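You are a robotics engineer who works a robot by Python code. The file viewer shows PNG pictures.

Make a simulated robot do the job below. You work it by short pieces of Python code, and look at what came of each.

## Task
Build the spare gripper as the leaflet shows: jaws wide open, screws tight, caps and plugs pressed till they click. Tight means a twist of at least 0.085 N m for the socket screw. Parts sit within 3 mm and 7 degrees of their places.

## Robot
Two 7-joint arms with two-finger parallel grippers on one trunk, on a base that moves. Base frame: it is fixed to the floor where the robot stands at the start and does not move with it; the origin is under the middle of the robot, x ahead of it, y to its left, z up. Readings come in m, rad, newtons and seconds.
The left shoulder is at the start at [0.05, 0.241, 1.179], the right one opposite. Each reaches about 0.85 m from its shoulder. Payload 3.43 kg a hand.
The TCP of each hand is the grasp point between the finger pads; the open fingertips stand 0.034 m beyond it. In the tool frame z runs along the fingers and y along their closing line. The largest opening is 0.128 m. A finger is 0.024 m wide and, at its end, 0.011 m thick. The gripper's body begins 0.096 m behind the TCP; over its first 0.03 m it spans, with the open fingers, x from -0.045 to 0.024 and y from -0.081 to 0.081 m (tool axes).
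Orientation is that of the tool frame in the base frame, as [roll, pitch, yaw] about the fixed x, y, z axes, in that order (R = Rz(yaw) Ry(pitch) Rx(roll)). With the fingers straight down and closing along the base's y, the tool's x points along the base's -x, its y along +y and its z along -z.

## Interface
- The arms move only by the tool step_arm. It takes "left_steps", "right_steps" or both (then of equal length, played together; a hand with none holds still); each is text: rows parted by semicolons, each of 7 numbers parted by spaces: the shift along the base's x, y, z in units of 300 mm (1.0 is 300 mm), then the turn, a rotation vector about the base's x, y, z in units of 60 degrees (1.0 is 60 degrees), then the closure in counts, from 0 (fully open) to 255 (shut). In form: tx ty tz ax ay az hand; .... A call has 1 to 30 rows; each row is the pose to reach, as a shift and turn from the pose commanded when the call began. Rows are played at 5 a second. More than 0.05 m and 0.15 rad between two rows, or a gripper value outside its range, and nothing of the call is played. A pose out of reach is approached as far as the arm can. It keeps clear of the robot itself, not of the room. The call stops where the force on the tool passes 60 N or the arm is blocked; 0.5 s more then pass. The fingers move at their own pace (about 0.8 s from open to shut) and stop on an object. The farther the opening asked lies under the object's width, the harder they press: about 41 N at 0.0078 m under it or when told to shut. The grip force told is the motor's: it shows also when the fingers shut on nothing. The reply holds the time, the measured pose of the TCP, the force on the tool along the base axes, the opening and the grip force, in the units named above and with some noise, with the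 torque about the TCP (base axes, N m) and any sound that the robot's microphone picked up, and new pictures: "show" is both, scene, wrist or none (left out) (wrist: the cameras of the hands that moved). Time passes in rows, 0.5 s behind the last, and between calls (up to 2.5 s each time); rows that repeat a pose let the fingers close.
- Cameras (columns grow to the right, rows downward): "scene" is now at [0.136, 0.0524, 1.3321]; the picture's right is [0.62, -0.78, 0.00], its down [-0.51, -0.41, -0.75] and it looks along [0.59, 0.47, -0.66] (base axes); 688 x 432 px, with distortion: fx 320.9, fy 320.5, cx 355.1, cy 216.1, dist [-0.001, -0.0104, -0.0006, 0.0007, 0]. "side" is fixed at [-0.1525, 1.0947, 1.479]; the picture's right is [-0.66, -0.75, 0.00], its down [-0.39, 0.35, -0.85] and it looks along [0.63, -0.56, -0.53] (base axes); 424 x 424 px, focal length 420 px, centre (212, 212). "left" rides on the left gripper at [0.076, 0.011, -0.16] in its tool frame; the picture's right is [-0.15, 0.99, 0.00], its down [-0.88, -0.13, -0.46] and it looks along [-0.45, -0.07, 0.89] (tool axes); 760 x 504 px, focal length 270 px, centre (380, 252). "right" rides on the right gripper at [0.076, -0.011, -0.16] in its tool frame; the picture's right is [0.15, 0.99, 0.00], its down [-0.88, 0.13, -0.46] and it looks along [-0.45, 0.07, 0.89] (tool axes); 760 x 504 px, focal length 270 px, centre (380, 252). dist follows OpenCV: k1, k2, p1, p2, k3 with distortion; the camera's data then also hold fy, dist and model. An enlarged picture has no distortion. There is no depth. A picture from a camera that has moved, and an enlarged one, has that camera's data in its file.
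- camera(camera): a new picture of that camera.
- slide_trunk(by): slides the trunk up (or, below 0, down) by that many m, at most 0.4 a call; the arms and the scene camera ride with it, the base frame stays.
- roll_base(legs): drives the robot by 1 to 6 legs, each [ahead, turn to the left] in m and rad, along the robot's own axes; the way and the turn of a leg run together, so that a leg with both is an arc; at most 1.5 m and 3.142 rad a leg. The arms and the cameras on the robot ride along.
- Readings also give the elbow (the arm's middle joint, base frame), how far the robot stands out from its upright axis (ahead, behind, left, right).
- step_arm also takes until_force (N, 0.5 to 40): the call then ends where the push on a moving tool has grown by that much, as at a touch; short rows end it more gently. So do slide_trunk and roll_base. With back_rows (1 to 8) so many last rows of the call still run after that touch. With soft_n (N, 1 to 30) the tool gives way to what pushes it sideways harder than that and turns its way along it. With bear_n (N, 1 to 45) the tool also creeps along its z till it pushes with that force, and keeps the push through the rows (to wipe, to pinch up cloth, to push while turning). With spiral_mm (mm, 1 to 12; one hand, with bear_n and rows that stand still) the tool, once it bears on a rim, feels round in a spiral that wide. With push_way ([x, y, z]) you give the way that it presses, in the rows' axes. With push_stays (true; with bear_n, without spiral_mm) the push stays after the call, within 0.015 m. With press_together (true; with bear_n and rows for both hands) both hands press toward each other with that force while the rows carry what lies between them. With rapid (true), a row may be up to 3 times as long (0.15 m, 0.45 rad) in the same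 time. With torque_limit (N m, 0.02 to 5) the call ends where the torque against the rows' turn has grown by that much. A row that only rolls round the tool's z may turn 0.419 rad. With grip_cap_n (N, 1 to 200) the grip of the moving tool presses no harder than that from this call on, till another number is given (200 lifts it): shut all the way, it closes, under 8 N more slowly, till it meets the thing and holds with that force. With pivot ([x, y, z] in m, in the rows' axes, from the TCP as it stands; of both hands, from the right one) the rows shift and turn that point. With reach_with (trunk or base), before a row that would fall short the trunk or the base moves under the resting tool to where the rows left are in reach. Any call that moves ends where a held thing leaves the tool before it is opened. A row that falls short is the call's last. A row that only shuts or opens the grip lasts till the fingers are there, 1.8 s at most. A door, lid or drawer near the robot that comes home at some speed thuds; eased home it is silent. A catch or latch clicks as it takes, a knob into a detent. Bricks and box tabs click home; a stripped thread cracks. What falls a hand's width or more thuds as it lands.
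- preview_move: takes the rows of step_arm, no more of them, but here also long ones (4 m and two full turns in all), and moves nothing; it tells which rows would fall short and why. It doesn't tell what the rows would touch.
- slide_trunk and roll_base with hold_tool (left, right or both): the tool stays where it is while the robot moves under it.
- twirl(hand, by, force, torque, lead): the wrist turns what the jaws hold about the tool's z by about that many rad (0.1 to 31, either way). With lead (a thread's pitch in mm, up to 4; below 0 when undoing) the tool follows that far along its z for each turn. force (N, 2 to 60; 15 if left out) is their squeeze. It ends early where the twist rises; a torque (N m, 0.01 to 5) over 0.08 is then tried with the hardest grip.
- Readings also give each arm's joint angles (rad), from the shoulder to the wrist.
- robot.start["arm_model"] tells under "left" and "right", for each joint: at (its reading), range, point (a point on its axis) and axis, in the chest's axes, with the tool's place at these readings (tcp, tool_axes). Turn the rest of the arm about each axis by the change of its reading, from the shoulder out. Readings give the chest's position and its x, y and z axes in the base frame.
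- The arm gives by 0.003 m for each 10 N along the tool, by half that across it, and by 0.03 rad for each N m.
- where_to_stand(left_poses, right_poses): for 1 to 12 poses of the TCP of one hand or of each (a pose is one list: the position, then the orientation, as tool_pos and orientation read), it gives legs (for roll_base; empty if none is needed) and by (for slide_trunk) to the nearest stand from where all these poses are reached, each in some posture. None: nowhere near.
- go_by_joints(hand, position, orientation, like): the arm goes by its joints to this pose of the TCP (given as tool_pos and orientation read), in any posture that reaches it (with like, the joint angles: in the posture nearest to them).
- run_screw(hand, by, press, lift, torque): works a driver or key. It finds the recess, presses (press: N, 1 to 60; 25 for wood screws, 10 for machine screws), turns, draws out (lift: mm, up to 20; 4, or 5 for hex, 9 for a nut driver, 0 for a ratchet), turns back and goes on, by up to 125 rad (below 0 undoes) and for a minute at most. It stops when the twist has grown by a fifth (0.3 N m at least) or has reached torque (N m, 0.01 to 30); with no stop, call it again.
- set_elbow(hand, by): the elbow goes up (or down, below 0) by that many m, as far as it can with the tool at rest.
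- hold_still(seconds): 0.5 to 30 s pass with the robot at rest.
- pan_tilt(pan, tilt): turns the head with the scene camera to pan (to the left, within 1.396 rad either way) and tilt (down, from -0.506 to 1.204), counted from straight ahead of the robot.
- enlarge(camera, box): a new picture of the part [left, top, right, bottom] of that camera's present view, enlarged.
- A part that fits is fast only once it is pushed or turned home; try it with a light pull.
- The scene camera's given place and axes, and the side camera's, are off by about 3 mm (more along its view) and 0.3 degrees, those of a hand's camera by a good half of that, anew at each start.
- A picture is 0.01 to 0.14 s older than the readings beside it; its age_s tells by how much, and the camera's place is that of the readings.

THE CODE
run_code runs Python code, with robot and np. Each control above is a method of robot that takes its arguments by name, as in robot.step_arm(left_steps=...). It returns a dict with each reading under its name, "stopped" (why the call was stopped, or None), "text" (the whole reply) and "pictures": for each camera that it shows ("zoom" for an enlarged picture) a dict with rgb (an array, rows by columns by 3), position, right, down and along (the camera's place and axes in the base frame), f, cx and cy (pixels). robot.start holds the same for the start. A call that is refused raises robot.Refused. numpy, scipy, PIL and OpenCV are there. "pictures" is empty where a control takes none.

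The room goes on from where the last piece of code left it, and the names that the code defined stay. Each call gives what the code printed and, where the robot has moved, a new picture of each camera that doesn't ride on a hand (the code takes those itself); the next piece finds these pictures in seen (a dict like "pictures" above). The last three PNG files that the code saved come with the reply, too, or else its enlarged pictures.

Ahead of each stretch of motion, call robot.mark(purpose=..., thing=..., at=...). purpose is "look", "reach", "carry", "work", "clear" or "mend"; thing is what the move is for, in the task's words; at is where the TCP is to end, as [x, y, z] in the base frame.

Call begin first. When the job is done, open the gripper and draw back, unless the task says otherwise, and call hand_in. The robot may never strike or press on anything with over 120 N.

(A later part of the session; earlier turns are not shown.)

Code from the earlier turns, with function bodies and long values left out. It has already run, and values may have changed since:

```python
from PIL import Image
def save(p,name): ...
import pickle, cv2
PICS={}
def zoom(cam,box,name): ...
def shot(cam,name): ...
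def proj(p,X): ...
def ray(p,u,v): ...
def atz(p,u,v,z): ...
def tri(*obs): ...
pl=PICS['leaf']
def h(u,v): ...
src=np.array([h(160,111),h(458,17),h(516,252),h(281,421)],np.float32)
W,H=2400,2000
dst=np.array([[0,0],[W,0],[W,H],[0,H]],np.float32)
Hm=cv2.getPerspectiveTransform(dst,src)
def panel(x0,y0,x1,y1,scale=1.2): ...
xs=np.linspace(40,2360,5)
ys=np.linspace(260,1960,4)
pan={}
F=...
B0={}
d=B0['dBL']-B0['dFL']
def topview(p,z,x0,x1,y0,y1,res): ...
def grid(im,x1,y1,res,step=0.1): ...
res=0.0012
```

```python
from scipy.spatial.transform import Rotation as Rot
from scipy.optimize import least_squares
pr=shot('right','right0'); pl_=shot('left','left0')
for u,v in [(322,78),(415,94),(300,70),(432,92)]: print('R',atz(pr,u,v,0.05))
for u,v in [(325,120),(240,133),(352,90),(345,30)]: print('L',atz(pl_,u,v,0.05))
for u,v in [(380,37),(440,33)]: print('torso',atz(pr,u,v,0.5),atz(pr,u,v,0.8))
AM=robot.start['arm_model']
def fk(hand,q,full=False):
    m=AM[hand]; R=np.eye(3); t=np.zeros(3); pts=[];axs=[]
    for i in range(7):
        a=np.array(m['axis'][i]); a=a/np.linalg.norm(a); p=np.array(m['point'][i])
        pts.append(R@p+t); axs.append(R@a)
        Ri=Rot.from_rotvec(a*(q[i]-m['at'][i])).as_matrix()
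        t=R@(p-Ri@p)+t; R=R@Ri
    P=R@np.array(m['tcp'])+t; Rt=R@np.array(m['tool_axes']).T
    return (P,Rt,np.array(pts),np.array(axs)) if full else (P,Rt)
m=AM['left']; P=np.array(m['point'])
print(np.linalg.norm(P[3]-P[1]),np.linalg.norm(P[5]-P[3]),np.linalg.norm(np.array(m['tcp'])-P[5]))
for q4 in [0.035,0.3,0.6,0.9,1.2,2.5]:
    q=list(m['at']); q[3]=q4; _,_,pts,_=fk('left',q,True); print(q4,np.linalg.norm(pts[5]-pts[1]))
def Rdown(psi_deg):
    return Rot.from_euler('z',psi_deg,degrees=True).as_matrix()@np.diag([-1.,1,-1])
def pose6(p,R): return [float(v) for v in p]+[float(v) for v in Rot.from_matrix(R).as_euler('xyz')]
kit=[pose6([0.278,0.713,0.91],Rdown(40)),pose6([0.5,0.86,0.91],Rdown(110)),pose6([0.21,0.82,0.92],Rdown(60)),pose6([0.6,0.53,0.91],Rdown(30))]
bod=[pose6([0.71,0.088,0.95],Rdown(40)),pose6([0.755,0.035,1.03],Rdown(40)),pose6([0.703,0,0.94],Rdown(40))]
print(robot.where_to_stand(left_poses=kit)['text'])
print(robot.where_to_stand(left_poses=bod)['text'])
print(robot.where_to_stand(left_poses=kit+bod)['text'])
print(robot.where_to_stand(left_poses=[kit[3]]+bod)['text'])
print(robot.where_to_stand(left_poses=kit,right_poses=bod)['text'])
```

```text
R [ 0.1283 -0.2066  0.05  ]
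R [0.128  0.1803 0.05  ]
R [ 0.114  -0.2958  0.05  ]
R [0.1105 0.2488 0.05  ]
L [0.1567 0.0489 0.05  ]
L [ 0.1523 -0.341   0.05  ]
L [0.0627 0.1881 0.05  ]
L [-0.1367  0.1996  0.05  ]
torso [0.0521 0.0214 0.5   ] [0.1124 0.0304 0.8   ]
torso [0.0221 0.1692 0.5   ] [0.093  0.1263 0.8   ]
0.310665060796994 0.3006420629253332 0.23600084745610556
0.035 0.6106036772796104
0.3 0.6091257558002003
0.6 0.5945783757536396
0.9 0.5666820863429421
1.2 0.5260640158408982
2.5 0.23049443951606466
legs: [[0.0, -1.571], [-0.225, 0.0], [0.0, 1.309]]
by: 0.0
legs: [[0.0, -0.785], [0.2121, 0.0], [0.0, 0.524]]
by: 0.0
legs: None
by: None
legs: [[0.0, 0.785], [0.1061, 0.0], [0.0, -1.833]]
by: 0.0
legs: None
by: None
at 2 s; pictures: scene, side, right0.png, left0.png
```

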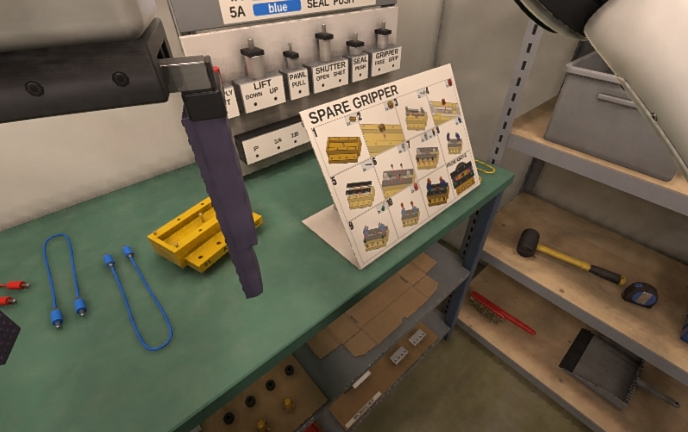

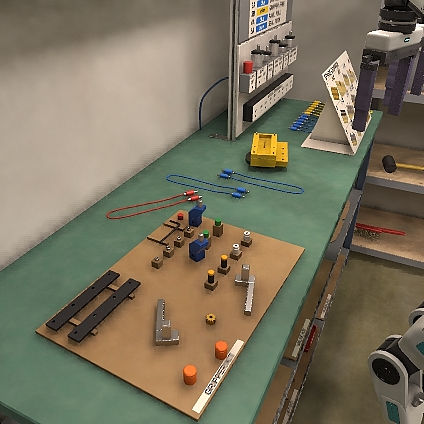

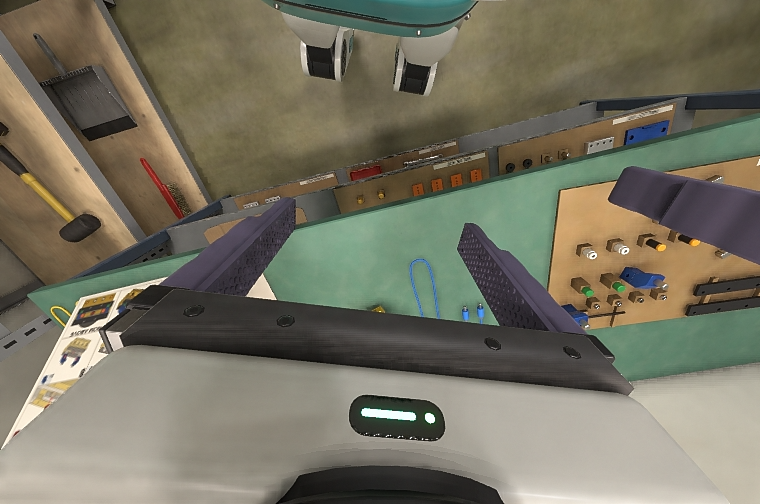

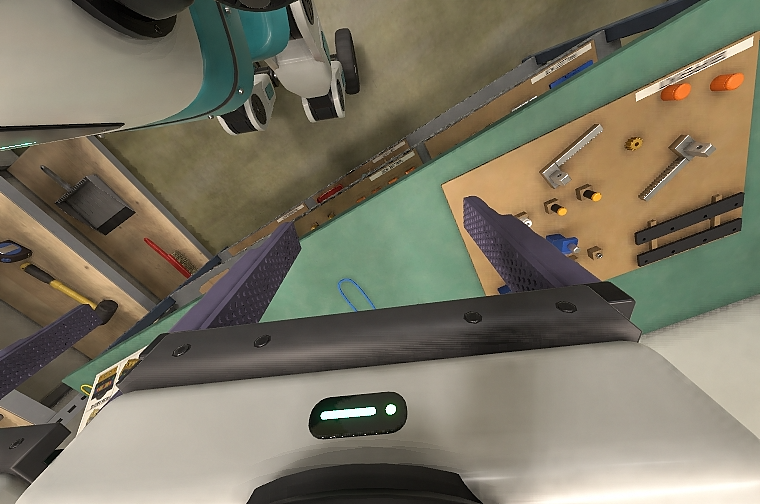

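```python
zoom('left',[170,0,400,152],'l_base');zoom('side',[264,264,424,424],'s_base');zoom('right',[240,0,500,172],'r_base')
```

```text
at 2 s; pictures: l_base.png, s_base.png, r_base.png
```

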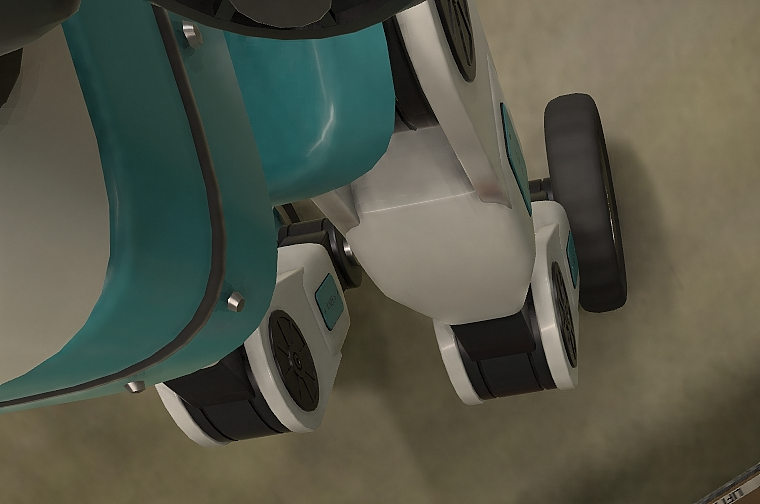

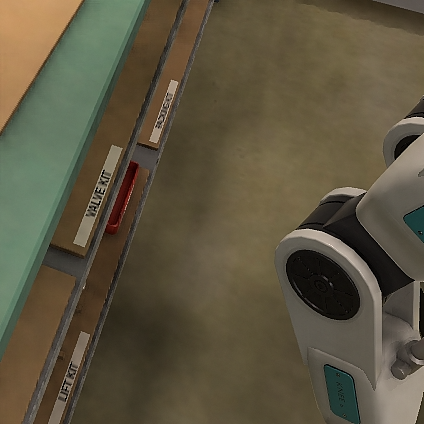

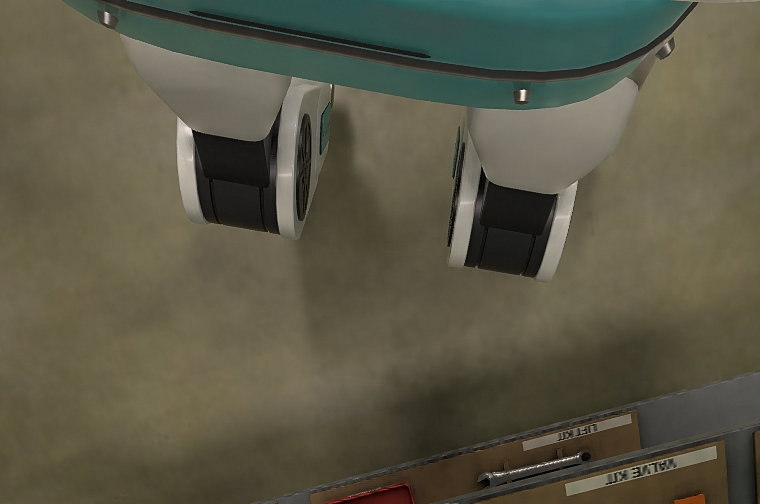

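```python
print('knee outer',tri(('l_base',566,315),('s_base',322,284)))
print('knee tip',tri(('l_base',568,390),('r_base',545,281)))
print('wheel',atz(PICS['l_base'],625,305,0.1),atz(PICS['l_base'],590,95,0.1),atz(PICS['l_base'],620,200,0.13))
print('torso',tri(('l_base',236,302),('r_base',668,48)),tri(('l_base',137,386),('r_base',521,97)))
print('valve label',tri(('s_base',117,147),('r_base',566,490)),tri(('s_base',80,246),('r_base',715,452)))
print('lift label',tri(('s_base',85,333),('r_base',523,445)))
nb=np.array([np.cos(np.radians(22.4)),np.sin(np.radians(22.4)),0]); tb=np.array([-nb[1],nb[0],0])
for uv in [(150,0),(0,322)]: X=atz(PICS['s_base'],*uv,0.865); print(X,X@nb)
for uv in [(215,0),(66,424)]:
    for z in [0.3,0.45]: X=atz(PICS['s_base'],*uv,z); print(X,X@nb)
```

```text
knee outer (array([0.1035, 0.1861, 0.4365]), [2.2, 2.2])
knee tip (array([0.1593, 0.1748, 0.4439]), [2.1, 2.1])
wheel [0.0787 0.2193 0.1   ] [-0.127   0.2171  0.1   ] [-0.0221  0.2341  0.13  ]
torso (array([0.1165, 0.1275, 0.9787]), [0.4, 0.4]) (array([0.1378, 0.0771, 0.9762]), [0.5, 0.5])
valve label (array([0.3499, 0.2351, 0.4872]), [4.6, 4.6]) (array([0.2892, 0.3802, 0.4851]), [4.0, 4.0])
lift label (array([0.3486, 0.2349, 0.1323]), [6.5, 6.5])
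[0.2484 0.4025 0.865 ] 0.38303747866782617
[0.1193 0.7371 0.865 ] 0.391150411928742
[ 0.5451 -0.3157  0.3   ] 0.38367183560322293
[ 0.4563 -0.1362  0.45  ] 0.36999405382988254
[0.2338 0.4489 0.3   ] 0.3872503361544267
[0.1847 0.531  0.45  ] 0.3731172744127398
at 2 s; pictures: none, as the robot has not moved
```

```python
def mosaic(cam,box,name,k=6):
    # stitched 6x picture of a box of the camera's present view
    Wd,Hd={'scene':(688,432),'side':(424,424),'left':(760,504),'right':(760,504)}[cam]
    tw,th=Wd//k+1,Hd//k+1
    l,t,r,b=[int(v) for v in box]
    nx=max(1,int(np.ceil((r-l-6)/(tw-6)))); ny=max(1,int(np.ceil((b-t-6)/(th-6))))
    base=robot.camera(camera=cam)['pictures'][cam]
    f=base['f']*k; cx=(base['cx']-l)*k; cy=(base['cy']-t)*k
    out=np.zeros(((b-t)*k,(r-l)*k,3),np.float32); wt=np.zeros(out.shape[:2],np.float32)
    for j in range(ny):
        for i in range(nx):
            x0=l+ (0 if nx==1 else round(i*(r-l-tw)/(nx-1))); y0=t+(0 if ny==1 else round(j*(b-t-th)/(ny-1)))
            x0=min(max(x0,0),Wd-tw); y0=min(max(y0,0),Hd-th)
            p=robot.enlarge(camera=cam,box=[int(x0),int(y0),int(x0+tw),int(y0+th)])['pictures']['zoom']
            s=f/p['f']; M=np.array([[s,0,cx-s*p['cx']+(s-1)*0.5],[0,s,cy-s*p['cy']+(s-1)*0.5]])
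            w=np.ones(p['rgb'].shape[:2],np.float32); w=cv2.distanceTransform(np.pad(w,1).astype(np.uint8),cv2.DIST_L2,3)[1:-1,1:-1].clip(0,15)
            ww=cv2.warpAffine(w,M,out.shape[1::-1]); out+=cv2.warpAffine(p['rgb'].astype(np.float32),M,out.shape[1::-1],flags=cv2.INTER_CUBIC,borderMode=cv2.BORDER_REPLICATE)*ww[...,None]; wt+=ww
    q={kk:p[kk] for kk in ['position','right','down','along']}; q.update(f=f,cx=cx,cy=cy,cam=cam,rgb=(out/np.maximum(wt,1e-6)[...,None]).clip(0,255).astype(np.uint8))
    PICS[name]=q; save(q,name+'.png'); return q
import time; t0=time.time()
mosaic('left',[520,60,760,280],'L0kit'); mosaic('side',[30,195,270,395],'S0kit'); mosaic('right',[555,225,760,335],'R0kit')
print(time.time()-t0)
```

```text
39.75856399536133
at 2 s; pictures: L0kit.png, S0kit.png, R0kit.png
```

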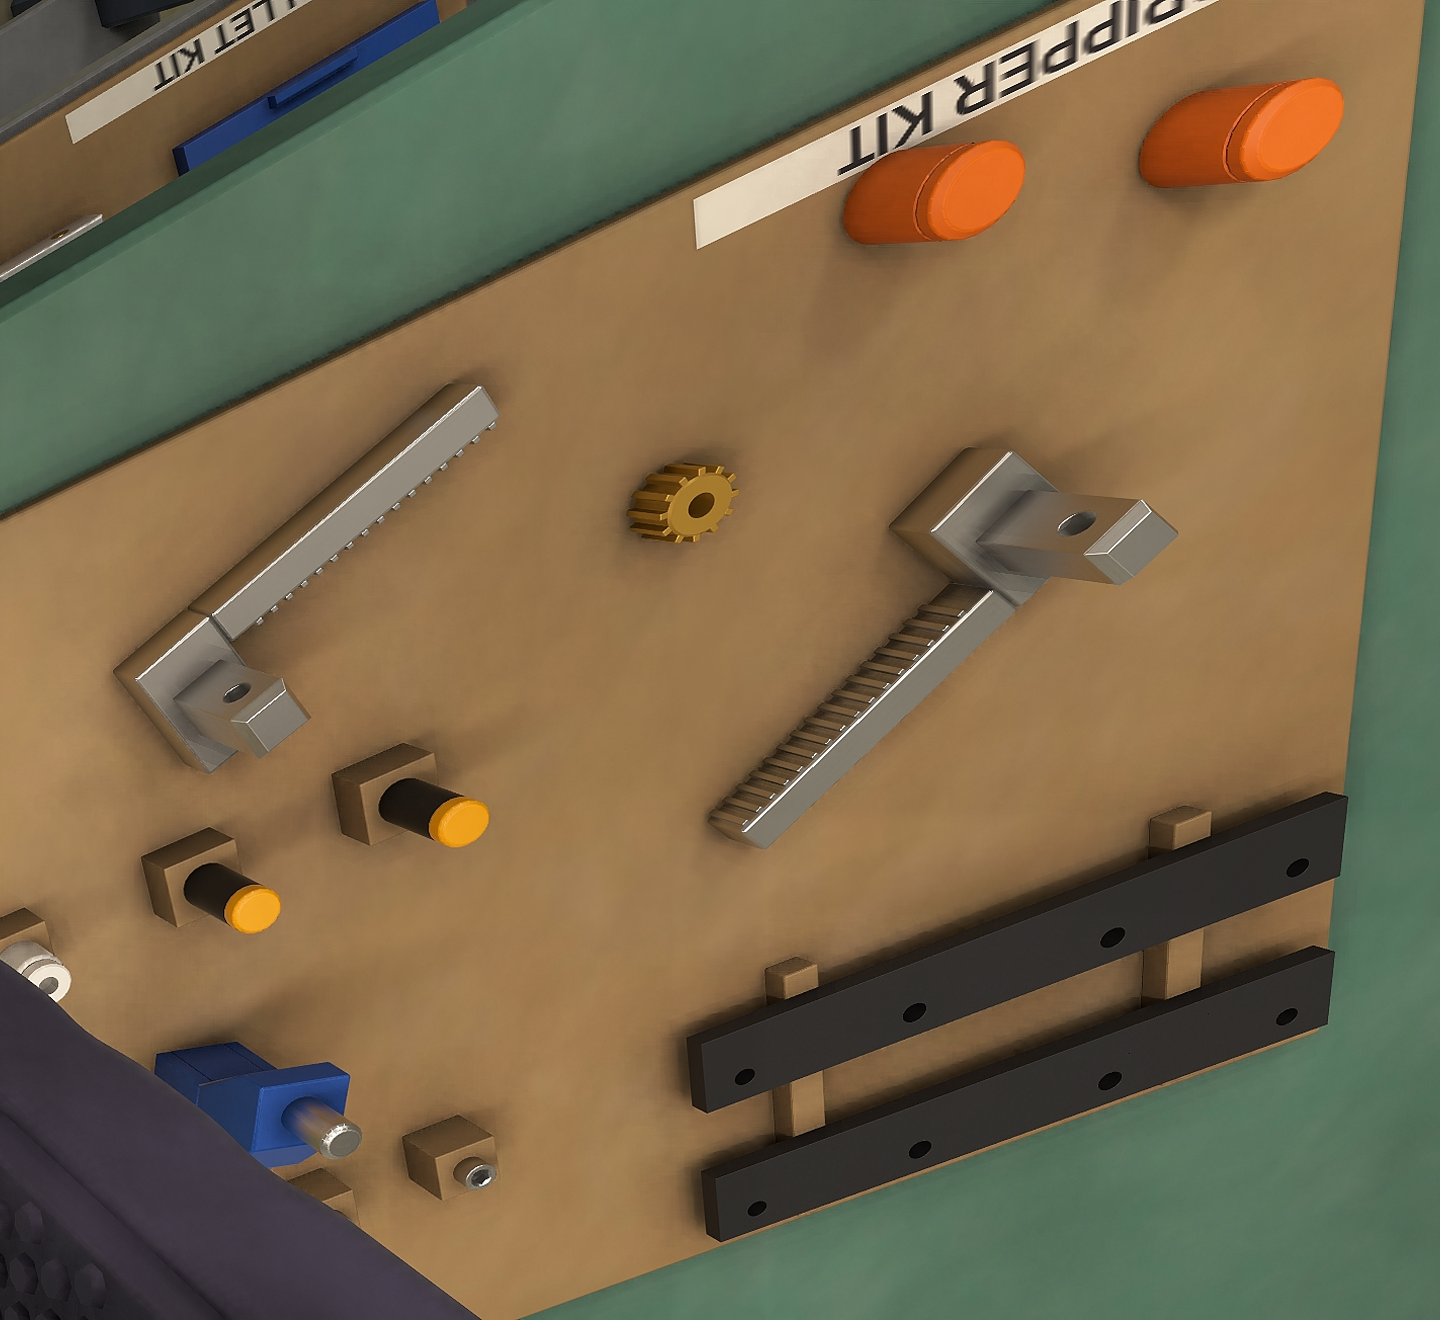

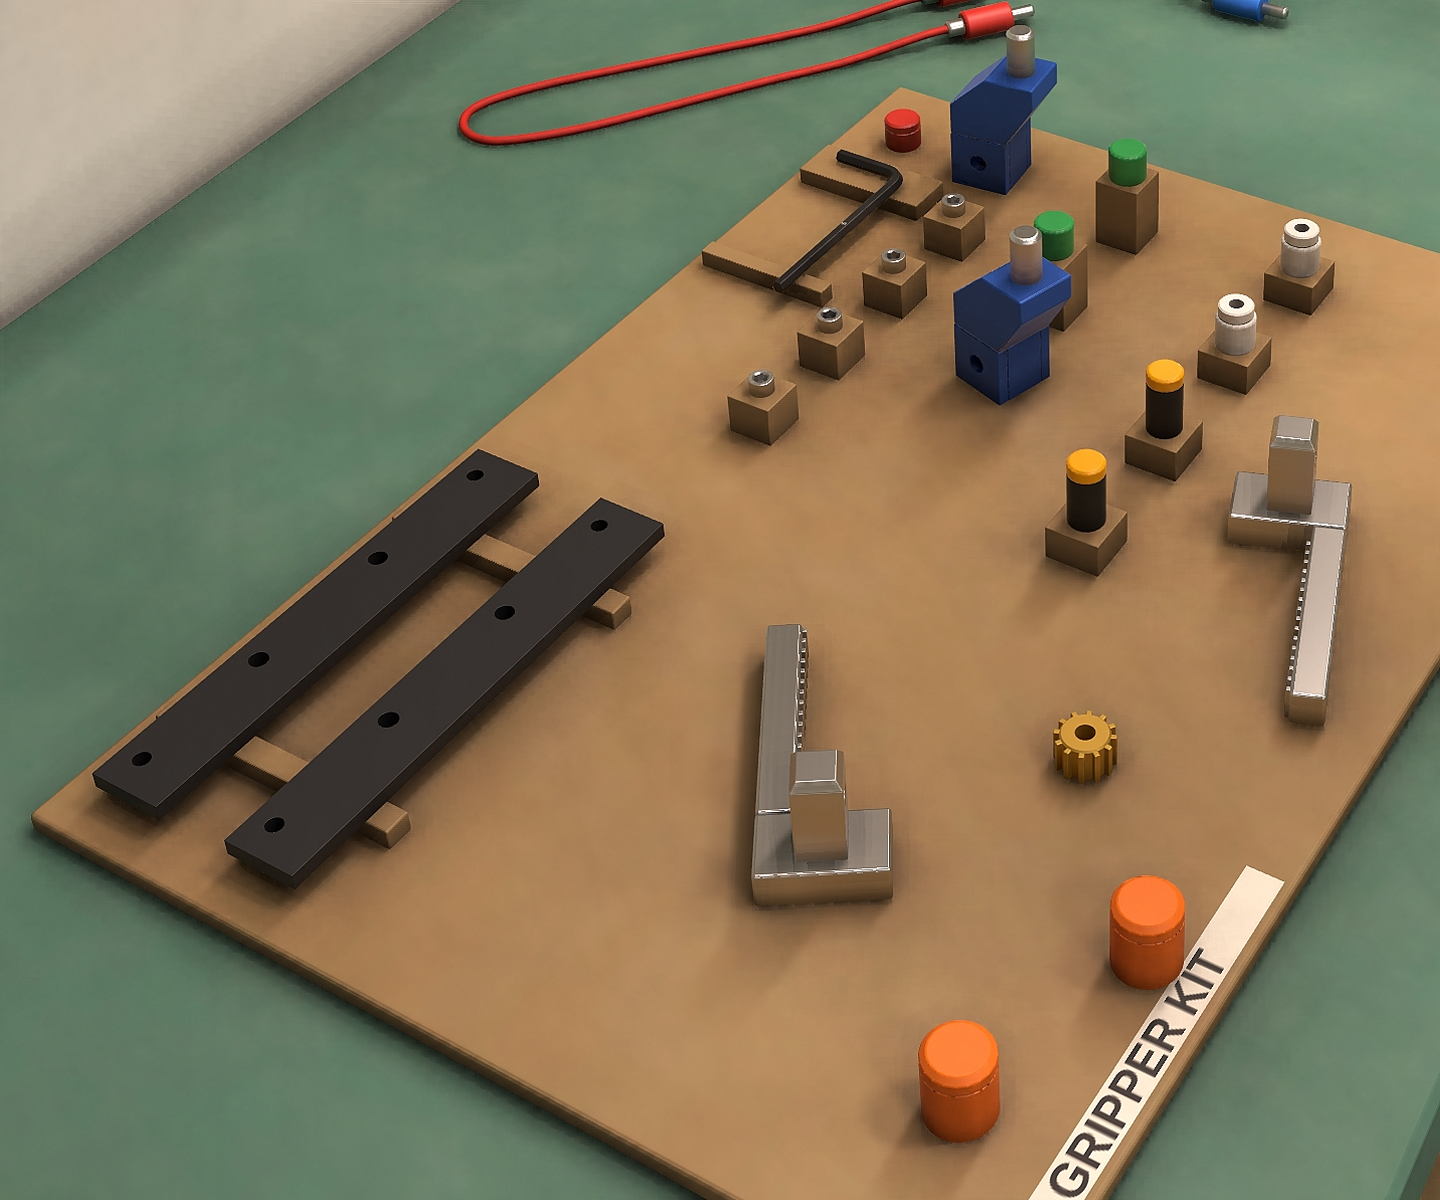

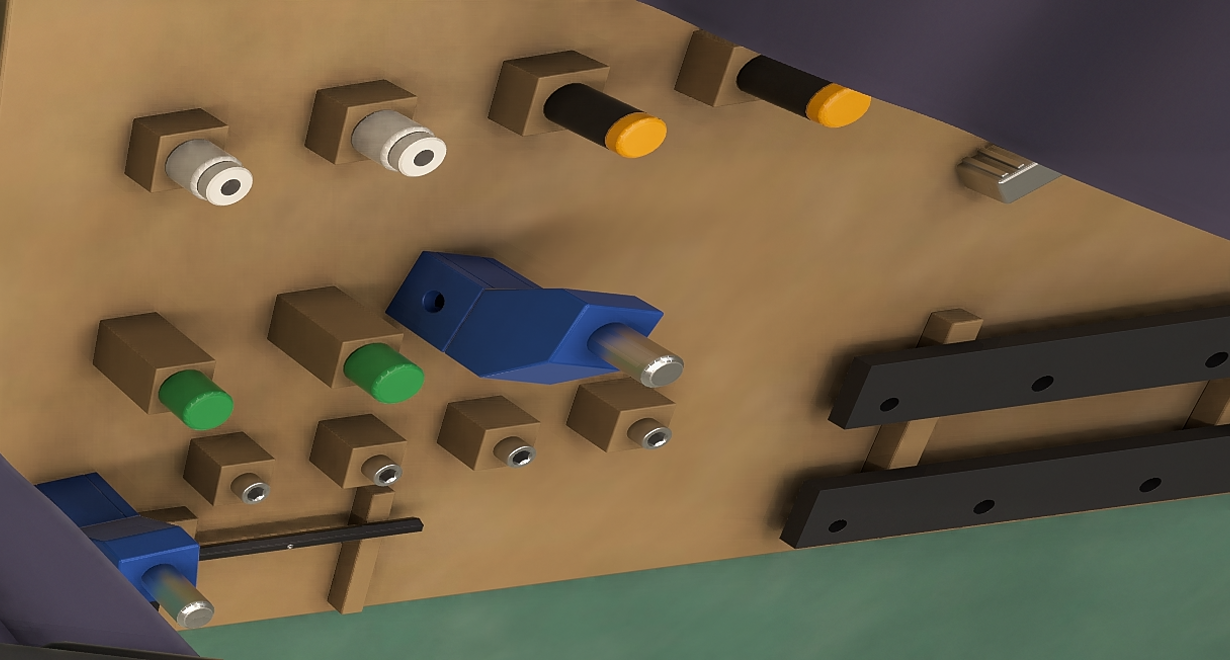

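```python
for n,c in [('h_body','scene'),('h_kit0','scene'),('s_body','side'),('scene0','scene'),('scene1','scene'),('side0','side')]: PICS[n]['cam']=c
OBS={}
def ob(pic,**kw):
    for k,v in kw.items(): OBS[(pic,k)]=v
ob('L0kit',pinion=(701,505),sens1=(461,821),sens2=(254,909),fit1=(48,985),or1=(977,189),or2=(1292,127),blue1=(342,1140),scr1=(479,1176),sn1=(744,1076),sn2=(914,1012),sn3=(1112,937),sn4=(1297,867),sf1=(757,1208),sf2=(920,1149),sf3=(1109,1081),sf4=(1286,1016))
ob('S0kit',pinion=(1085,732),sens1=(1087,463),sens2=(1165,372),fit1=(1236,304),fit2=(1301,228),or1=(1148,902),or2=(959,1050),blue1=(1025,234),blue2=(1019,33),scr1=(761,378),scr2=(829,315),scr3=(894,257),scr4=(953,201),gr1=(1054,221),gr2=(1128,149),red=(902,118),sn1=(599,525),sn2=(504,612),sn3=(388,719),sn4=(274,824),sf1=(475,475),sf2=(377,558),sf3=(258,659),sf4=(142,759))
ob('R0kit',sens1=(840,104),sens2=(638,134),fit1=(423,157),fit2=(230,187),gr1=(399,383),gr2=(209,410),blue1=(664,372),blue2=(196,615),scr1=(656,437),scr2=(520,456),scr3=(387,474),scr4=(255,492),sn1=(889,404),sn2=(1042,383),sn3=(1216,359),sf1=(837,526),sf2=(983,507),sf3=(1150,485))
ob('h_kit0',pinion=(231,208),sens1=(334,174),sens2=(388,188),fit1=(446,207),blue2=(587,101),red=(619,121))
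for k,(a,b) in F.items(): OBS[('h_body',k)]=a; OBS[('s_body',k)]=b
CAL={c:np.zeros(6) for c in ['left','right','scene','side']}
def cal(p,d=None):
    if isinstance(p,str): p=PICS[p]
    if p.get('caled'): return p
    d=CAL[p['cam']] if d is None else d
    R=np.stack([p['right'],p['down'],p['along']],1); U,_,Vt=np.linalg.svd(R); R=U@Vt
    R2=R@Rot.from_rotvec(d[3:]).as_matrix()
    q=dict(p); q.update(position=p['position']+R@d[:3],right=R2[:,0],down=R2[:,1],along=R2[:,2],caled=True); return q
PT={}
def bundle(extra=None,verbose=True):
    names=sorted({k for _,k in OBS}); names=[k for k in names if sum(1 for o in OBS if o[1]==k)>1]
    pics=sorted({p for p,_ in OBS}); cams=list(CAL)
    X0=np.array([tri(*[(cal(p),*uv) for (p,kk),uv in OBS.items() if kk==k])[0] for k in names])
    idx={k:i for i,k in enumerate(names)}
    by={p:([idx[k] for (pp,k) in OBS if pp==p and k in idx],np.array([uv for (pp,k),uv in OBS.items() if pp==p and k in idx],float)) for p in pics}
    def res(x,det=False):
        D={c:x[6*i:6*i+6] for i,c in enumerate(cams)}; E=x[24:24+6*len(pics)].reshape(-1,6); X=x[24+6*len(pics):].reshape(-1,3); r=[];dd={}
        for j,p in enumerate(pics):
            ii,uv=by[p]; q=cal(p,D[PICS[p]['cam']]+E[j]); e=(np.atleast_2d(proj(q,X[ii]))-uv); dd[p]=e; r.append(e.ravel()/PICS[p].get('sig',1.0))
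            r.append(E[j]/np.array([1e-4]*3+[3e-4]*3)*(1 if PICS[p]['cam']!='side' else 10))
        for c in cams:
            s=1 if c in('scene','side') else 0.6
            r.append(D[c]/(s*np.array([.003,.003,.005,.005,.005,.005])))
        if extra: r.append(np.ravel(extra({k:X[i] for k,i in idx.items()})))
        return dd if det else np.concatenate(r)
    x0=np.concatenate([CAL[c] for c in cams]+[np.zeros(6*len(pics)),X0.ravel()])
    s=least_squares(res,x0,x_scale=1e-3,loss='soft_l1',f_scale=2)
    cov=np.sqrt(np.diag(np.linalg.inv(s.jac.T@s.jac)))
    for i,c in enumerate(cams):
        CAL[c]=s.x[6*i:6*i+6]
        if verbose: print(c,(CAL[c]*1000).round(2),'+-',(cov[6*i:6*i+6]*1000).round(2))
    for k,i in idx.items(): PT[k]=s.x[24+6*len(pics):].reshape(-1,3)[i]
    if verbose:
        for p,e in res(s.x,True).items(): print(p,'rms %.2f max %.2f'%(np.sqrt((e**2).mean()),abs(e).max()),(s.x[24+6*pics.index(p):30+6*pics.index(p)]*1000).round(2))
def lev(P):
    r=[]
    for g in [['sn1','sn2','sn3','sn4','sf1','sf2','sf3','sf4'],['scr1','scr2','scr3','scr4'],['dBL','dBR','dFL','dFR'],['hBL','hBR','hFL','hFR'],['S1','A','B','S2'],['or1','or2'],['blue1','blue2'],['sens1','sens2'],['fit1','fit2'],['gr1','gr2']]:
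        z=np.array([P[k][2] for k in g if k in P]); r+=list((z-z.mean())/1e-4)
    return r
bundle(lev)
for k,v in PT.items(): print(k,v,round(v@nb,3),round(v@tb,3))
```

```text
left [0.18 1.2  1.52 2.21 1.18 0.29] +- [1.29 1.37 2.05 2.16 1.93 1.77]
right [ 0.22  0.7  -1.26 -1.78 -1.02  2.85] +- [1.46 1.37 2.1  2.01 1.68 1.77]
scene [-1.06  1.09 -1.72 -0.33 -0.73 -1.73] +- [2.18 2.11 2.66 3.11 2.85 1.73]
side [ 2.93  2.54 -1.5  -3.36  0.46  3.15] +- [2.57 2.55 3.96 1.87 2.3  1.99]
L0kit rms 0.32 max 0.81 [0.   0.   0.   0.02 0.01 0.  ]
R0kit rms 0.35 max 1.00 [ 0.    0.   -0.   -0.02 -0.01  0.03]
S0kit rms 0.31 max 0.65 [-0. -0. -0.  0. -0.  0.]
h_body rms 0.27 max 1.05 [ 0.   -0.01 -0.    0.06  0.02  0.01]
h_kit0 rms 0.49 max 1.11 [-0.    0.01 -0.   -0.06 -0.02 -0.02]
s_body rms 0.40 max 1.38 [ 0.  0.  0. -0.  0. -0.]
A [0.6455 0.0633 0.8992] 0.621 -0.187
B [0.6725 0.0308 0.8992] 0.634 -0.228
S1 [0.6184 0.0961 0.8992] 0.608 -0.147
S2 [ 0.6997 -0.0015  0.8992] 0.646 -0.268
blue1 [0.4282 0.6066 0.9432] 0.627 0.398
blue2 [0.5409 0.5133 0.9432] 0.696 0.268
cBL [0.6792 0.1831 0.9247] 0.698 -0.09
cFL [0.6172 0.1316 0.9246] 0.621 -0.114
cFR [ 0.7336 -0.0071  0.9242] 0.676 -0.286
dBL [0.6801 0.1684 0.9306] 0.693 -0.103
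dBR [0.7811 0.0482 0.9306] 0.741 -0.253
dFL [0.6326 0.1286 0.9306] 0.634 -0.122
dFR [0.7335 0.0079 0.9306] 0.681 -0.272
fit1 [0.3854 0.5383 0.9013] 0.561 0.351
fit2 [0.4041 0.4837 0.9013] 0.558 0.293
gr1 [0.4604 0.5646 0.9128] 0.641 0.347
gr2 [0.4795 0.5079 0.9128] 0.637 0.287
hBL [0.713  0.1294 0.9235] 0.709 -0.152
hBR [0.749  0.0863 0.9235] 0.725 -0.206
hFL [0.6652 0.0895 0.9235] 0.649 -0.171
hFR [0.7014 0.0461 0.9235] 0.666 -0.225
or1 [0.2037 0.7525 0.8926] 0.475 0.618
or2 [0.2011 0.8251 0.8926] 0.5 0.686
pin [0.7067 0.0886 0.9311] 0.687 -0.187
pinion [0.2742 0.7146 0.8811] 0.526 0.556
red [0.5998 0.5326 0.8814] 0.758 0.264
scr1 [0.4806 0.6926 0.8907] 0.708 0.457
scr2 [0.4951 0.6501 0.8907] 0.705 0.412
scr3 [0.5091 0.6076 0.8907] 0.702 0.368
scr4 [0.5237 0.5651 0.8907] 0.7 0.323
sens1 [0.348  0.6475 0.9076] 0.569 0.466
sens2 [0.3666 0.5928 0.9076] 0.565 0.408
sf1 [0.5129 0.7961 0.8823] 0.778 0.541
sf2 [0.497  0.8435 0.8823] 0.781 0.59
sf3 [0.4792 0.8963 0.8823] 0.785 0.646
sf4 [0.4628 0.9435 0.8823] 0.787 0.696
sn1 [0.46   0.7773 0.8823] 0.722 0.543
sn2 [0.4441 0.8246 0.8823] 0.725 0.593
sn3 [0.4262 0.8775 0.8823] 0.728 0.649
sn4 [0.4103 0.9248 0.8823] 0.732 0.699
at 2 s; pictures: none, as the robot has not moved
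```

```python
def Rof(o): return Rot.from_euler('xyz',o).as_matrix()
LAST=robot.start
def rowstr(p0,R0,poses,grips):
    out=[]
    for (p,R),g in zip(poses,grips):
        d=(np.asarray(p)-p0)/0.3; w=Rot.from_matrix(R@R0.T).as_rotvec()/np.radians(60)
        out.append(' '.join('%.5f'%v for v in [*d,*w])+' %d'%g)
    return '; '.join(out)
def stand(nA,tA,th):
    return nA*nb+tA*tb, 22.4+th
def test_stand(nA,tA,th,seq):
    A,hd=stand(nA,tA,th); Rz=Rot.from_euler('z',-hd,degrees=True).as_matrix()
    poses=[(Rz@(np.array(p)-A),Rz@(Rdown(R) if np.isscalar(R) else R)) for p,R in seq]
    return robot.preview_move(left_steps=rowstr(np.array(LAST['left_tool_pos']),Rof(LAST['left_orientation']),poses,[0]*len(poses)))
seq=[([0.36,0.45,1.12],70),([0.274,0.7146,0.99],130),([0.274,0.7146,0.905],130),([0.274,0.7146,1.03],130),([0.52,0.42,1.08],85),([0.707,0.089,1.03],40),([0.707,0.089,0.945],40),([0.75,0.036,0.97],40),([0.75,0.036,1.08],40),([0.52,0.42,1.08],85),([0.201,0.825,1.0],140),([0.201,0.825,0.91],140),([0.44,0.83,0.99],110),([0.44,0.83,0.91],110),([0.494,0.847,0.91],110)]
r=test_stand(0.09,0.10,-50,seq); print(r)
```

```text
{'stopped': None, 'text': 'left hand would fall short: row 2, 3, 4, 5, 8, 9, 11, 12, 13 (row 2: joint 2, 6 at its end (1 is at the shoulder); short by 0.193 m and 0.646 rad; another posture of the arm reaches the last pose; with reach_with the robot looks for a place from which the rows are in reach)', 'left hand would fall short': 'row 2, 3, 4, 5, 8, 9, 11, 12, 13 (row 2: joint 2, 6 at its end (1 is at the shoulder); short by 0.193 m and 0.646 rad; another posture of the arm reaches the last pose; with reach_with the robot looks for a place from which the rows are in reach)', 'pictures': {}}
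at 2 s; pictures: scene, side
```

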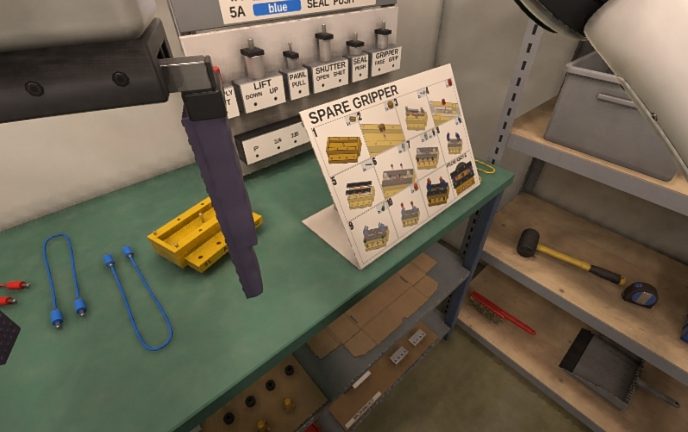

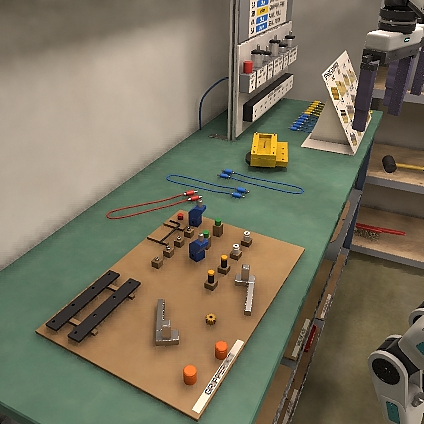

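```python
from scipy.optimize import brentq
def unit(v): v=np.array(v,float); return v/np.linalg.norm(v)
def rv(a,t): return Rot.from_rotvec(np.asarray(a)*t).as_matrix()
def sp1(a,p,q):
    p=p-a*(a@p); q=q-a*(a@q); return np.arctan2(a@np.cross(p,q),p@q)
def dec3(R,a1,a2,a3):
    # R = rv(a1,t1) rv(a2,t2) rv(a3,t3)
    q=R@a3; p=a3; c=a1@a2
    al=(c*(a2@p)-a1@q)/(c*c-1); be=(c*(a1@q)-a2@p)/(c*c-1); cr=np.cross(a1,a2)
    g2=(1-al*al-be*be-2*al*be*c)/(cr@cr); out=[]
    g=np.sqrt(max(g2,0))
    for s in (1,-1):
        z=al*a1+be*a2+s*g*cr; t2=sp1(a2,p,z); t1=sp1(a1,z,q)
        R3=(rv(a1,t1)@rv(a2,t2)).T@R; x=unit(np.cross(a3,[0.3,0.5,0.7])); out.append((t1,t2,sp1(a3,x,R3@x)))
    return out
def iks(hand,P,R,sws=np.radians(np.arange(-180,180,5))):
    # P,R in chest frame -> list of (swivel,branch_s,branch_w,q,margin,elbow)
    m=AM[hand]; ax=[unit(a) for a in m['axis']]; pt=np.array(m['point']); at=np.array(m['at']); rg=np.array(m['range'])
    S=pt[1]; W0=pt[5]; T0=np.array(m['tool_axes']).T; U,_,Vt=np.linalg.svd(T0); T0=U@Vt
    W=P-0.236*R[:,2]; d=np.linalg.norm(W-S)
    wf=lambda q4: pt[3]+rv(ax[3],q4-at[3])@(W0-pt[3])-S
    if d>0.6105 or d<0.2306: return []
    q4=brentq(lambda q:np.linalg.norm(wf(q))-d,0.13,2.5) if d<np.linalg.norm(wf(0.13)) else 0.13
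    w=unit(wf(q4)); e=pt[3]-S; e=unit(e-w*(w@e)); A=np.stack([w,e,np.cross(w,e)],1)
    wd=unit(W-S); up=unit(np.array([0,0,1.])-wd*wd[2]); sd=np.cross(up,wd)*(1 if hand=='left' else -1)
    out=[]
    for sw in sws:   # 0: elbow outward level, +90: up
        ed=np.cos(sw)*sd+np.sin(sw)*up; Rs=np.stack([wd,ed,np.cross(wd,ed)],1)@A.T
        Rw=(Rs@rv(ax[3],q4-at[3])).T@R@T0.T
        for s in dec3(Rs,*ax[:3]):
            for w_ in dec3(Rw,*ax[4:]):
                q=at+np.array([*s,q4-at[3],*w_]); mid=rg.mean(1); q=mid+(q-mid+np.pi)%(2*np.pi)-np.pi
                mg=np.minimum(q-rg[:,0],rg[:,1]-q).min()
                if mg>0: out.append((np.degrees(sw),int(q[1]>np.pi/2),int(q[5]>0),q,mg,S+Rs@(pt[3]-S)))
    return out
def tochest(p,R,A,hd,zc=1.178):
    Rz=Rot.from_euler('z',-hd,degrees=True).as_matrix(); return Rz@(np.array(p)-A-[0,0,zc]),Rz@(Rdown(R) if np.isscalar(R) else R)
def summ(sol,mg=0.1):
    s=''
    for b in (0,1):
        for w in (1,0):
            sw=sorted(round(x[0]) for x in sol if x[1]==b and x[2]==w and x[4]>mg)
            if sw:
                runs=np.split(sw,np.where(np.diff(sw)>5)[0]+1); s+=f' s{b}w{w}:'+','.join(f'[{r[0]},{r[-1]}]' for r in runs)
    return s
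print(summ(iks('left',np.array(AM['left']['tcp']),Rdown(0))))
keyp={'pinion':([0.274,0.7146,0.905],130),'or2':([0.201,0.825,0.91],140),'rackB':([0.305,0.795,0.93],148),'sn':([0.44,0.83,0.91],110),'fit2':([0.404,0.484,0.92],110),'red':([0.6,0.533,0.905],110),'mid':([0.52,0.42,1.08],85),'c40':([0.707,0.089,0.945],40),'c130':([0.707,0.089,0.945],130),'postR':([0.75,0.036,1.06],40)}
for st in [(0.09,0.06,-45),(0.09,0.11,-60),(0.09,0.15,-75)]:
    A,hd=stand(*st); print(st)
    for k,(p,R) in keyp.items():
        P,Rc=tochest(p,R,A,hd); print('  ',k,round(np.linalg.norm(P-0.236*Rc[:,2]-[0.05,0.241,0]),3),summ(iks('left',P,Rc)))
```

```text
s1w1:[5,35] s1w0:[5,35]
(0.09, 0.06, -45)
   pinion 0.43  s0w1:[120,120] s0w0:[-180,-150],[120,175] s1w1:[65,120] s1w0:[65,75],[105,150]
   or2 0.533  s0w1:[-180,-140],[145,175] s0w0:[-180,-140],[145,175] s1w1:[35,160] s1w0:[35,70],[110,160]
   rackB 0.513  s0w1:[-180,-145],[-35,-35],[125,175] s0w0:[-180,-145],[-35,-35],[125,175] s1w1:[-35,155] s1w0:[-35,70],[110,155]
   sn 0.589  s0w1:[-180,-115],[-65,-20],[100,175] s0w0:[-180,-20],[115,175] s1w1:[-65,135] s1w0:[-65,65],[115,135]
   fit2 0.281  s0w1:[95,115] s0w0:[-180,-160],[100,175] s1w1:[-20,60] s1w0:[-20,60]
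   red 0.469  s0w1:[-180,-150],[-30,-5],[90,175] s0w0:[-180,-150],[-30,-5],[105,175] s1w1:[-5,90] s1w0:[-5,75]
   mid 0.372  s0w1:[105,150] s0w0:[-180,-175],[110,175] s1w1:[-5,45] s1w0:[-5,45]
   c40 0.547  s0w1:[-35,45] s0w0:[-35,45]
   c130 0.547  s0w1:[-35,45]
   postR 0.619 
(0.09, 0.11, -60)
   pinion 0.422  s0w0:[-180,-155],[140,175] s1w1:[95,115] s1w0:[105,160]
   or2 0.53  s0w0:[-175,-175] s1w1:[-165,-140] s1w0:[-180,-140],[165,175]
   rackB 0.505  s0w1:[-180,-150],[155,175] s0w0:[-180,-150],[155,175] s1w1:[75,120],[145,170] s1w0:[110,120],[145,170]
   sn 0.575  s0w1:[-180,-115],[-65,-45],[145,175] s0w0:[-180,-115],[-65,-45],[145,175] s1w1:[-65,160] s1w0:[-65,70],[110,160]
   fit2 0.258  s0w1:[105,105] s0w0:[-180,-160],[105,175]
   red 0.442  s0w1:[-180,-150],[-30,-20],[85,175] s0w0:[-180,-150],[-30,-20],[105,175] s1w1:[-30,105] s1w0:[-30,75],[105,105]
   mid 0.346  s0w1:[110,145] s0w0:[-180,-175],[110,175] s1w1:[-5,30] s1w0:[-5,30]
   c40 0.522  s0w1:[-155,-150],[-30,35],[130,155] s0w0:[-155,-150],[-30,35],[130,155]
   c130 0.522  s0w1:[-155,-150],[-30,35],[130,155] s0w0:[-155,-150],[130,155]
   postR 0.595  s0w1:[-180,-155],[-25,45],[130,175] s0w0:[-180,-155],[-25,45],[130,175]
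(0.09, 0.15, -75)
   pinion 0.437  s1w0:[-180,-180],[175,175]
   or2 0.548  s1w1:[-180,-135],[150,175] s1w0:[-180,-135],[150,175]
   rackB 0.519  s0w1:[-170,-165] s0w0:[-170,-165] s1w1:[-180,-145],[165,175] s1w0:[-180,-145],[165,175]
   sn 0.584  s0w1:[-165,-165],[-65,-65] s0w0:[-165,-165],[-75,-65] s1w1:[-180,-115],[-65,-45],[35,70],[155,175] s1w0:[-180,-45],[35,70],[155,175]
   fit2 0.258  s0w1:[155,175] s0w0:[-180,-160],[115,175] s1w0:[150,150]
   red 0.435  s0w1:[-180,-150],[-30,-30],[105,175] s0w0:[-180,-150],[-30,-30],[105,175] s1w1:[-30,145] s1w0:[-30,75],[105,145]
   mid 0.336  s0w1:[110,135] s0w0:[-180,-175],[110,175] s1w1:[-5,-5] s1w0:[-5,-5]
   c40 0.497  s0w1:[-180,-150],[-30,25],[120,175] s0w0:[-180,-150],[-30,25],[120,175] s1w1:[20,60] s1w0:[20,60]
   c130 0.497  s0w1:[-180,-150],[-30,25],[120,175] s0w0:[-180,-150],[120,175] s1w1:[20,60]
   postR 0.57  s0w1:[-180,-160],[-15,30],[120,175] s0w0:[-180,-160],[-15,30],[120,175] s1w1:[25,45] s1w0:[25,45]
at 2 s; pictures: none, as the robot has not moved
```

```python
_zoom=zoom
def zoom(cam,box,name):
    p=_zoom(cam,box,name); p['cam']=cam; return p
PICS['leaf']['cam']='scene'
z=zoom('side',[290,40,400,160],'s_leaf')
def nt(X): return np.array([X@nb,X@tb,X[2]]).round(3)
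for a,b in [((160,111),(130,121)),((458,17),(216,37)),((281,421),(246,407)),((165,327),(56,377))]:
    X,e=tri((cal('leaf'),*a),(cal('s_leaf'),*b)); print('leaflet',nt(X),e)
zoom('side',[210,10,330,150],'s_panel'); zoom('scene',[150,0,420,200],'h_panel')
keyK={'pinion':([0.274,0.7146,0.905],100),'rackA':([0.32,0.585,0.93],45),'rackB':([0.305,0.795,0.93],58),'sn':([0.44,0.83,0.91],110),'sf':([0.494,0.847,0.91],110),'red':([0.6,0.533,0.905],90)}
keyB={'c40':([0.707,0.089,0.945],40),'c130':([0.707,0.089,0.945],130),'postR':([0.75,0.036,0.97],40),'postL':([0.663,0.141,0.97],40),'red':([0.6,0.533,0.905],90)}
for st,kp in [((0.08,0.16,-5),keyK),((0.08,0.16,-20),keyK),((0.08,0.16,-38),keyK),((0.08,0.16,-65),keyB),((0.08,0.16,-78),keyB)]:
    A,hd=stand(*st); print(st)
    for k,(p,R) in kp.items():
        P,Rc=tochest(p,R,A,hd); print('  ',k,round(np.linalg.norm(P-0.236*Rc[:,2]-[0.05,0.241,0]),3),summ(iks('left',P,Rc,np.radians(np.arange(-90,91,5)))))
```

```text
leaflet [ 0.563 -0.356  1.127] [0.7, 0.7]
leaflet [ 0.563 -0.777  1.126] [0.1, 0.1]
leaflet [ 0.413 -0.358  0.866] [1.0, 1.0]
leaflet [ 0.604 -0.356  0.864] [1.0, 1.0]
(0.08, 0.16, -5)
   pinion 0.409  s0w1:[-25,15] s0w0:[-25,15] s1w1:[15,60] s1w0:[15,60]
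   rackA 0.369  s0w1:[-20,25] s0w0:[-20,25] s1w1:[20,45] s1w0:[20,45]
   rackB 0.488  s0w1:[-30,20] s0w0:[-30,20] s1w1:[20,65] s1w0:[20,65]
   sn 0.608  s0w1:[-65,45] s0w0:[-90,45]
   sf 0.66 
   red 0.622 
(0.08, 0.16, -20)
   pinion 0.369  s0w1:[-25,-10],[75,90] s0w0:[-25,-10],[75,75] s1w1:[-25,75] s1w0:[-25,75]
   rackA 0.314  s0w1:[-20,0] s0w0:[-20,0] s1w1:[5,60] s1w0:[5,60]
   rackB 0.451  s0w1:[-25,-10] s0w0:[-25,-10] s1w1:[-20,75] s1w0:[-20,75]
   sn 0.564  s0w1:[-55,30] s0w0:[-55,30] s1w1:[45,90] s1w0:[45,70]
   sf 0.614 
   red 0.56  s0w1:[-55,45] s0w0:[-55,45]
(0.08, 0.16, -38)
   pinion 0.352  s0w1:[-25,-25] s0w0:[-25,-25] s1w1:[-20,85] s1w0:[-20,80]
   rackA 0.27  s0w1:[-20,-20] s0w0:[-20,-20] s1w1:[-20,55] s1w0:[-20,55]
   rackB 0.437  s0w1:[-25,-25] s0w0:[-25,-25] s1w1:[-25,70] s1w0:[-25,75]
   sn 0.536  s0w1:[-40,-10],[70,90] s0w0:[-40,-10],[70,70] s1w1:[-35,90] s1w0:[-35,70]
   sf 0.582  s0w1:[-65,10] s0w0:[-90,10] s1w1:[15,90] s1w0:[15,70]
   red 0.495  s0w1:[-35,25] s0w0:[-35,25] s1w1:[30,65] s1w0:[30,65]
(0.08, 0.16, -65)
   c40 0.546  s0w1:[-35,35] s0w0:[-35,35]
   c130 0.546  s0w1:[-35,35]
   postR 0.609  s0w1:[-65,45] s0w0:[-90,45]
   postL 0.486  s0w1:[-25,25] s0w0:[-25,25] s1w1:[25,50] s1w0:[25,50]
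   red 0.442  s0w1:[-30,-20],[90,90] s0w0:[-30,-20] s1w1:[-30,90] s1w0:[-30,75]
(0.08, 0.16, -78)
   c40 0.502  s0w1:[-30,20] s0w0:[-30,20] s1w1:[20,65] s1w0:[20,65]
   c130 0.502  s0w1:[-30,20] s1w1:[20,65]
   postR 0.563  s0w1:[-35,30] s0w0:[-35,30] s1w1:[45,60] s1w0:[45,60]
   postL 0.444  s0w1:[-20,5] s0w0:[-20,5] s1w1:[5,65] s1w0:[5,65]
   red 0.445  s0w1:[-30,-30] s0w0:[-30,-30] s1w1:[-30,90] s1w0:[-30,75]
at 2 s; pictures: s_leaf.png, s_panel.png, h_panel.png
```

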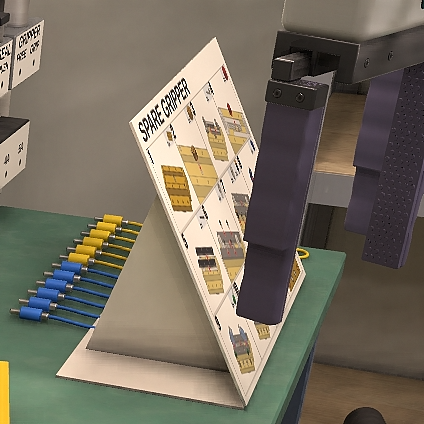

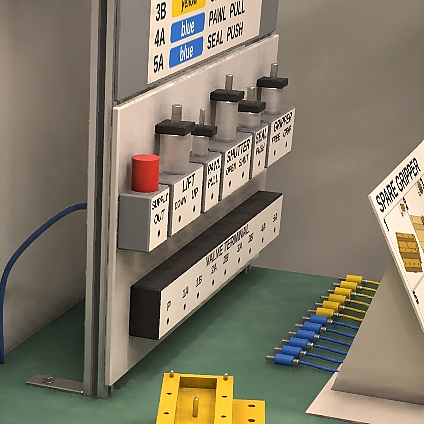

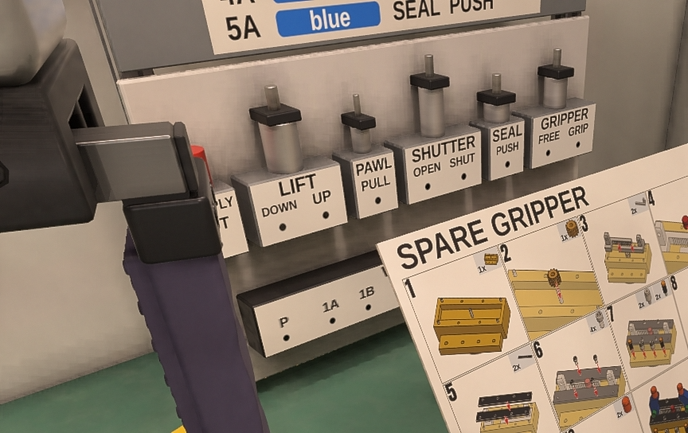

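```python
for a,b in [((286,337),(167,320)),((282,227),(181,222)),((578,143),(285,147)),((270,88),(177,106)),((118,81),(115,108))]:
    X,e=tri((cal('h_panel'),*a),(cal('s_panel'),*b)); print('panel',nt(X),e)
print(nt(atz(cal('s_panel'),97,397,0.864)))
# hand outline from the head picture
print(LAST['left_tool_pos'])
zoom('side',[335,0,424,110],'s_hand')
```

```text
panel [ 0.791 -0.368  0.948] [0.3, 0.3]
panel [ 0.788 -0.388  1.066] [2.2, 2.2]
panel [ 0.792 -0.839  1.065] [2.2, 2.2]
panel [ 0.809 -0.414  1.188] [0.3, 0.3]
panel [ 0.836 -0.289  1.206] [0.5, 0.5]
[ 0.851 -0.294  0.864]
[0.242, 0.2847, 1.206]
at 2 s; pictures: s_hand.png
```

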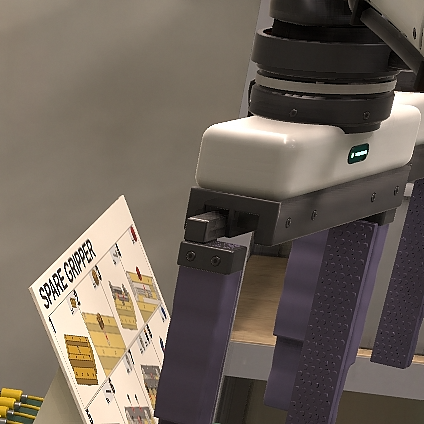

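```python
for uv in [(150,200),(150,250),(160,288),(160,339),(170,186)]:
    p=cal('s_panel'); d=ray(p,*uv); X=p['position']+d*(0.789-p['position']@nb)/(d@nb); print(nt(X))
def ortho(pic,O,ang,ur,wr,res=1e-4,step=10,ex=None,ey=None):
    p=cal(pic); a=np.radians(ang)
    if ex is None: ex=np.array([np.cos(a),np.sin(a),0]); ey=np.array([-np.sin(a),np.cos(a),0])
    us=np.arange(ur[0],ur[1],res*1000)/1000; ws=np.arange(wr[1],wr[0],-res*1000)/1000
    U,W=np.meshgrid(us,ws); P=np.asarray(O)+U.reshape(-1,1)*ex+W.reshape(-1,1)*ey
    uv=(proj(p,P)-0.5).astype(np.float32).reshape(U.shape+(2,))
    im=cv2.remap(p['rgb'],uv[...,0],uv[...,1],cv2.INTER_CUBIC)
    ov=im.copy()
    if step:
        for u in np.arange(np.ceil(ur[0]/step)*step,ur[1],step):
            c=int(round((u-ur[0])/res/1000)); cv2.line(ov,(c,0),(c,im.shape[0]),(0,255,255),1)
        for w in np.arange(np.ceil(wr[0]/step)*step,wr[1],step):
            r=int(round((wr[1]-w)/res/1000)); cv2.line(ov,(0,r),(im.shape[1],r),(0,255,255),1)
        im=cv2.addWeighted(im,0.7,ov,0.3,0)
        for u in np.arange(np.ceil(ur[0]/step)*step,ur[1],step): cv2.putText(im,'%g'%u,(int((u-ur[0])/res/1000)+2,12),0,0.4,(255,255,255),1)
        for w in np.arange(np.ceil(wr[0]/step)*step,wr[1],step): cv2.putText(im,'%g'%w,(2,int((wr[1]-w)/res/1000)-2),0,0.4,(255,255,255),1)
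    return im
def out(im,name): Image.fromarray(np.ascontiguousarray(im)).save(name+'.png')
def T(*obs): return tri(*[(cal(p),u,v) for p,u,v in obs])
a1,e=T(('L0kit',480,386),('S0kit',1325,697)); print(a1,e)
a2,e=T(('L0kit',137,680),('S0kit',1351,484)); print(a2,e)
b1,e=T(('L0kit',764,847),('S0kit',768,626)); print(b1,e)
b2,e=T(('L0kit',1010,452),('S0kit',891,869)); print(b2,e)
print(T(('L0kit',1101,552),('S0kit',836,752)),T(('L0kit',248,722),('S0kit',1313,418)))
angA=np.degrees(np.arctan2(*(a1-a2)[1::-1])); print(angA)
out(np.vstack([ortho(p,[a2[0],a2[1],0.880],angA,(-10,125),(-50,10)) for p in ['L0kit','S0kit']]),'o1')
angU=np.degrees(np.arctan2(*(PT['dFR']+PT['dBR']-PT['dFL']-PT['dBL'])[1::-1])); print(angU)
C=(PT['dFR']+PT['dBR']+PT['dFL']+PT['dBL'])/4; C[2]=0.9235
out(np.vstack([ortho(p,C,angU,(-100,100),(-48,48),res=1.5e-4) for p in ['h_body','s_body']]),'o2')
```

```text
[ 0.789 -0.286  1.112]
[ 0.789 -0.293  1.055]
[ 0.789 -0.333  0.999]
[ 0.789 -0.342  0.933]
[ 0.789 -0.349  1.114]
[0.2337 0.6467 0.8811] [0.3, 0.3]
[0.3001 0.5643 0.8815] [0.6, 0.6]
[0.3804 0.7618 0.8811] [0.1, 0.1]
[0.2719 0.7947 0.8811] [0.4, 0.4]
(array([0.2949, 0.7954, 0.9127]), [0.0, 0.0]) (array([0.3074, 0.5779, 0.9145]), [0.3, 0.3])
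128.842624875554
-50.04648981772785
at 2 s; pictures: o1.png, o2.png
```

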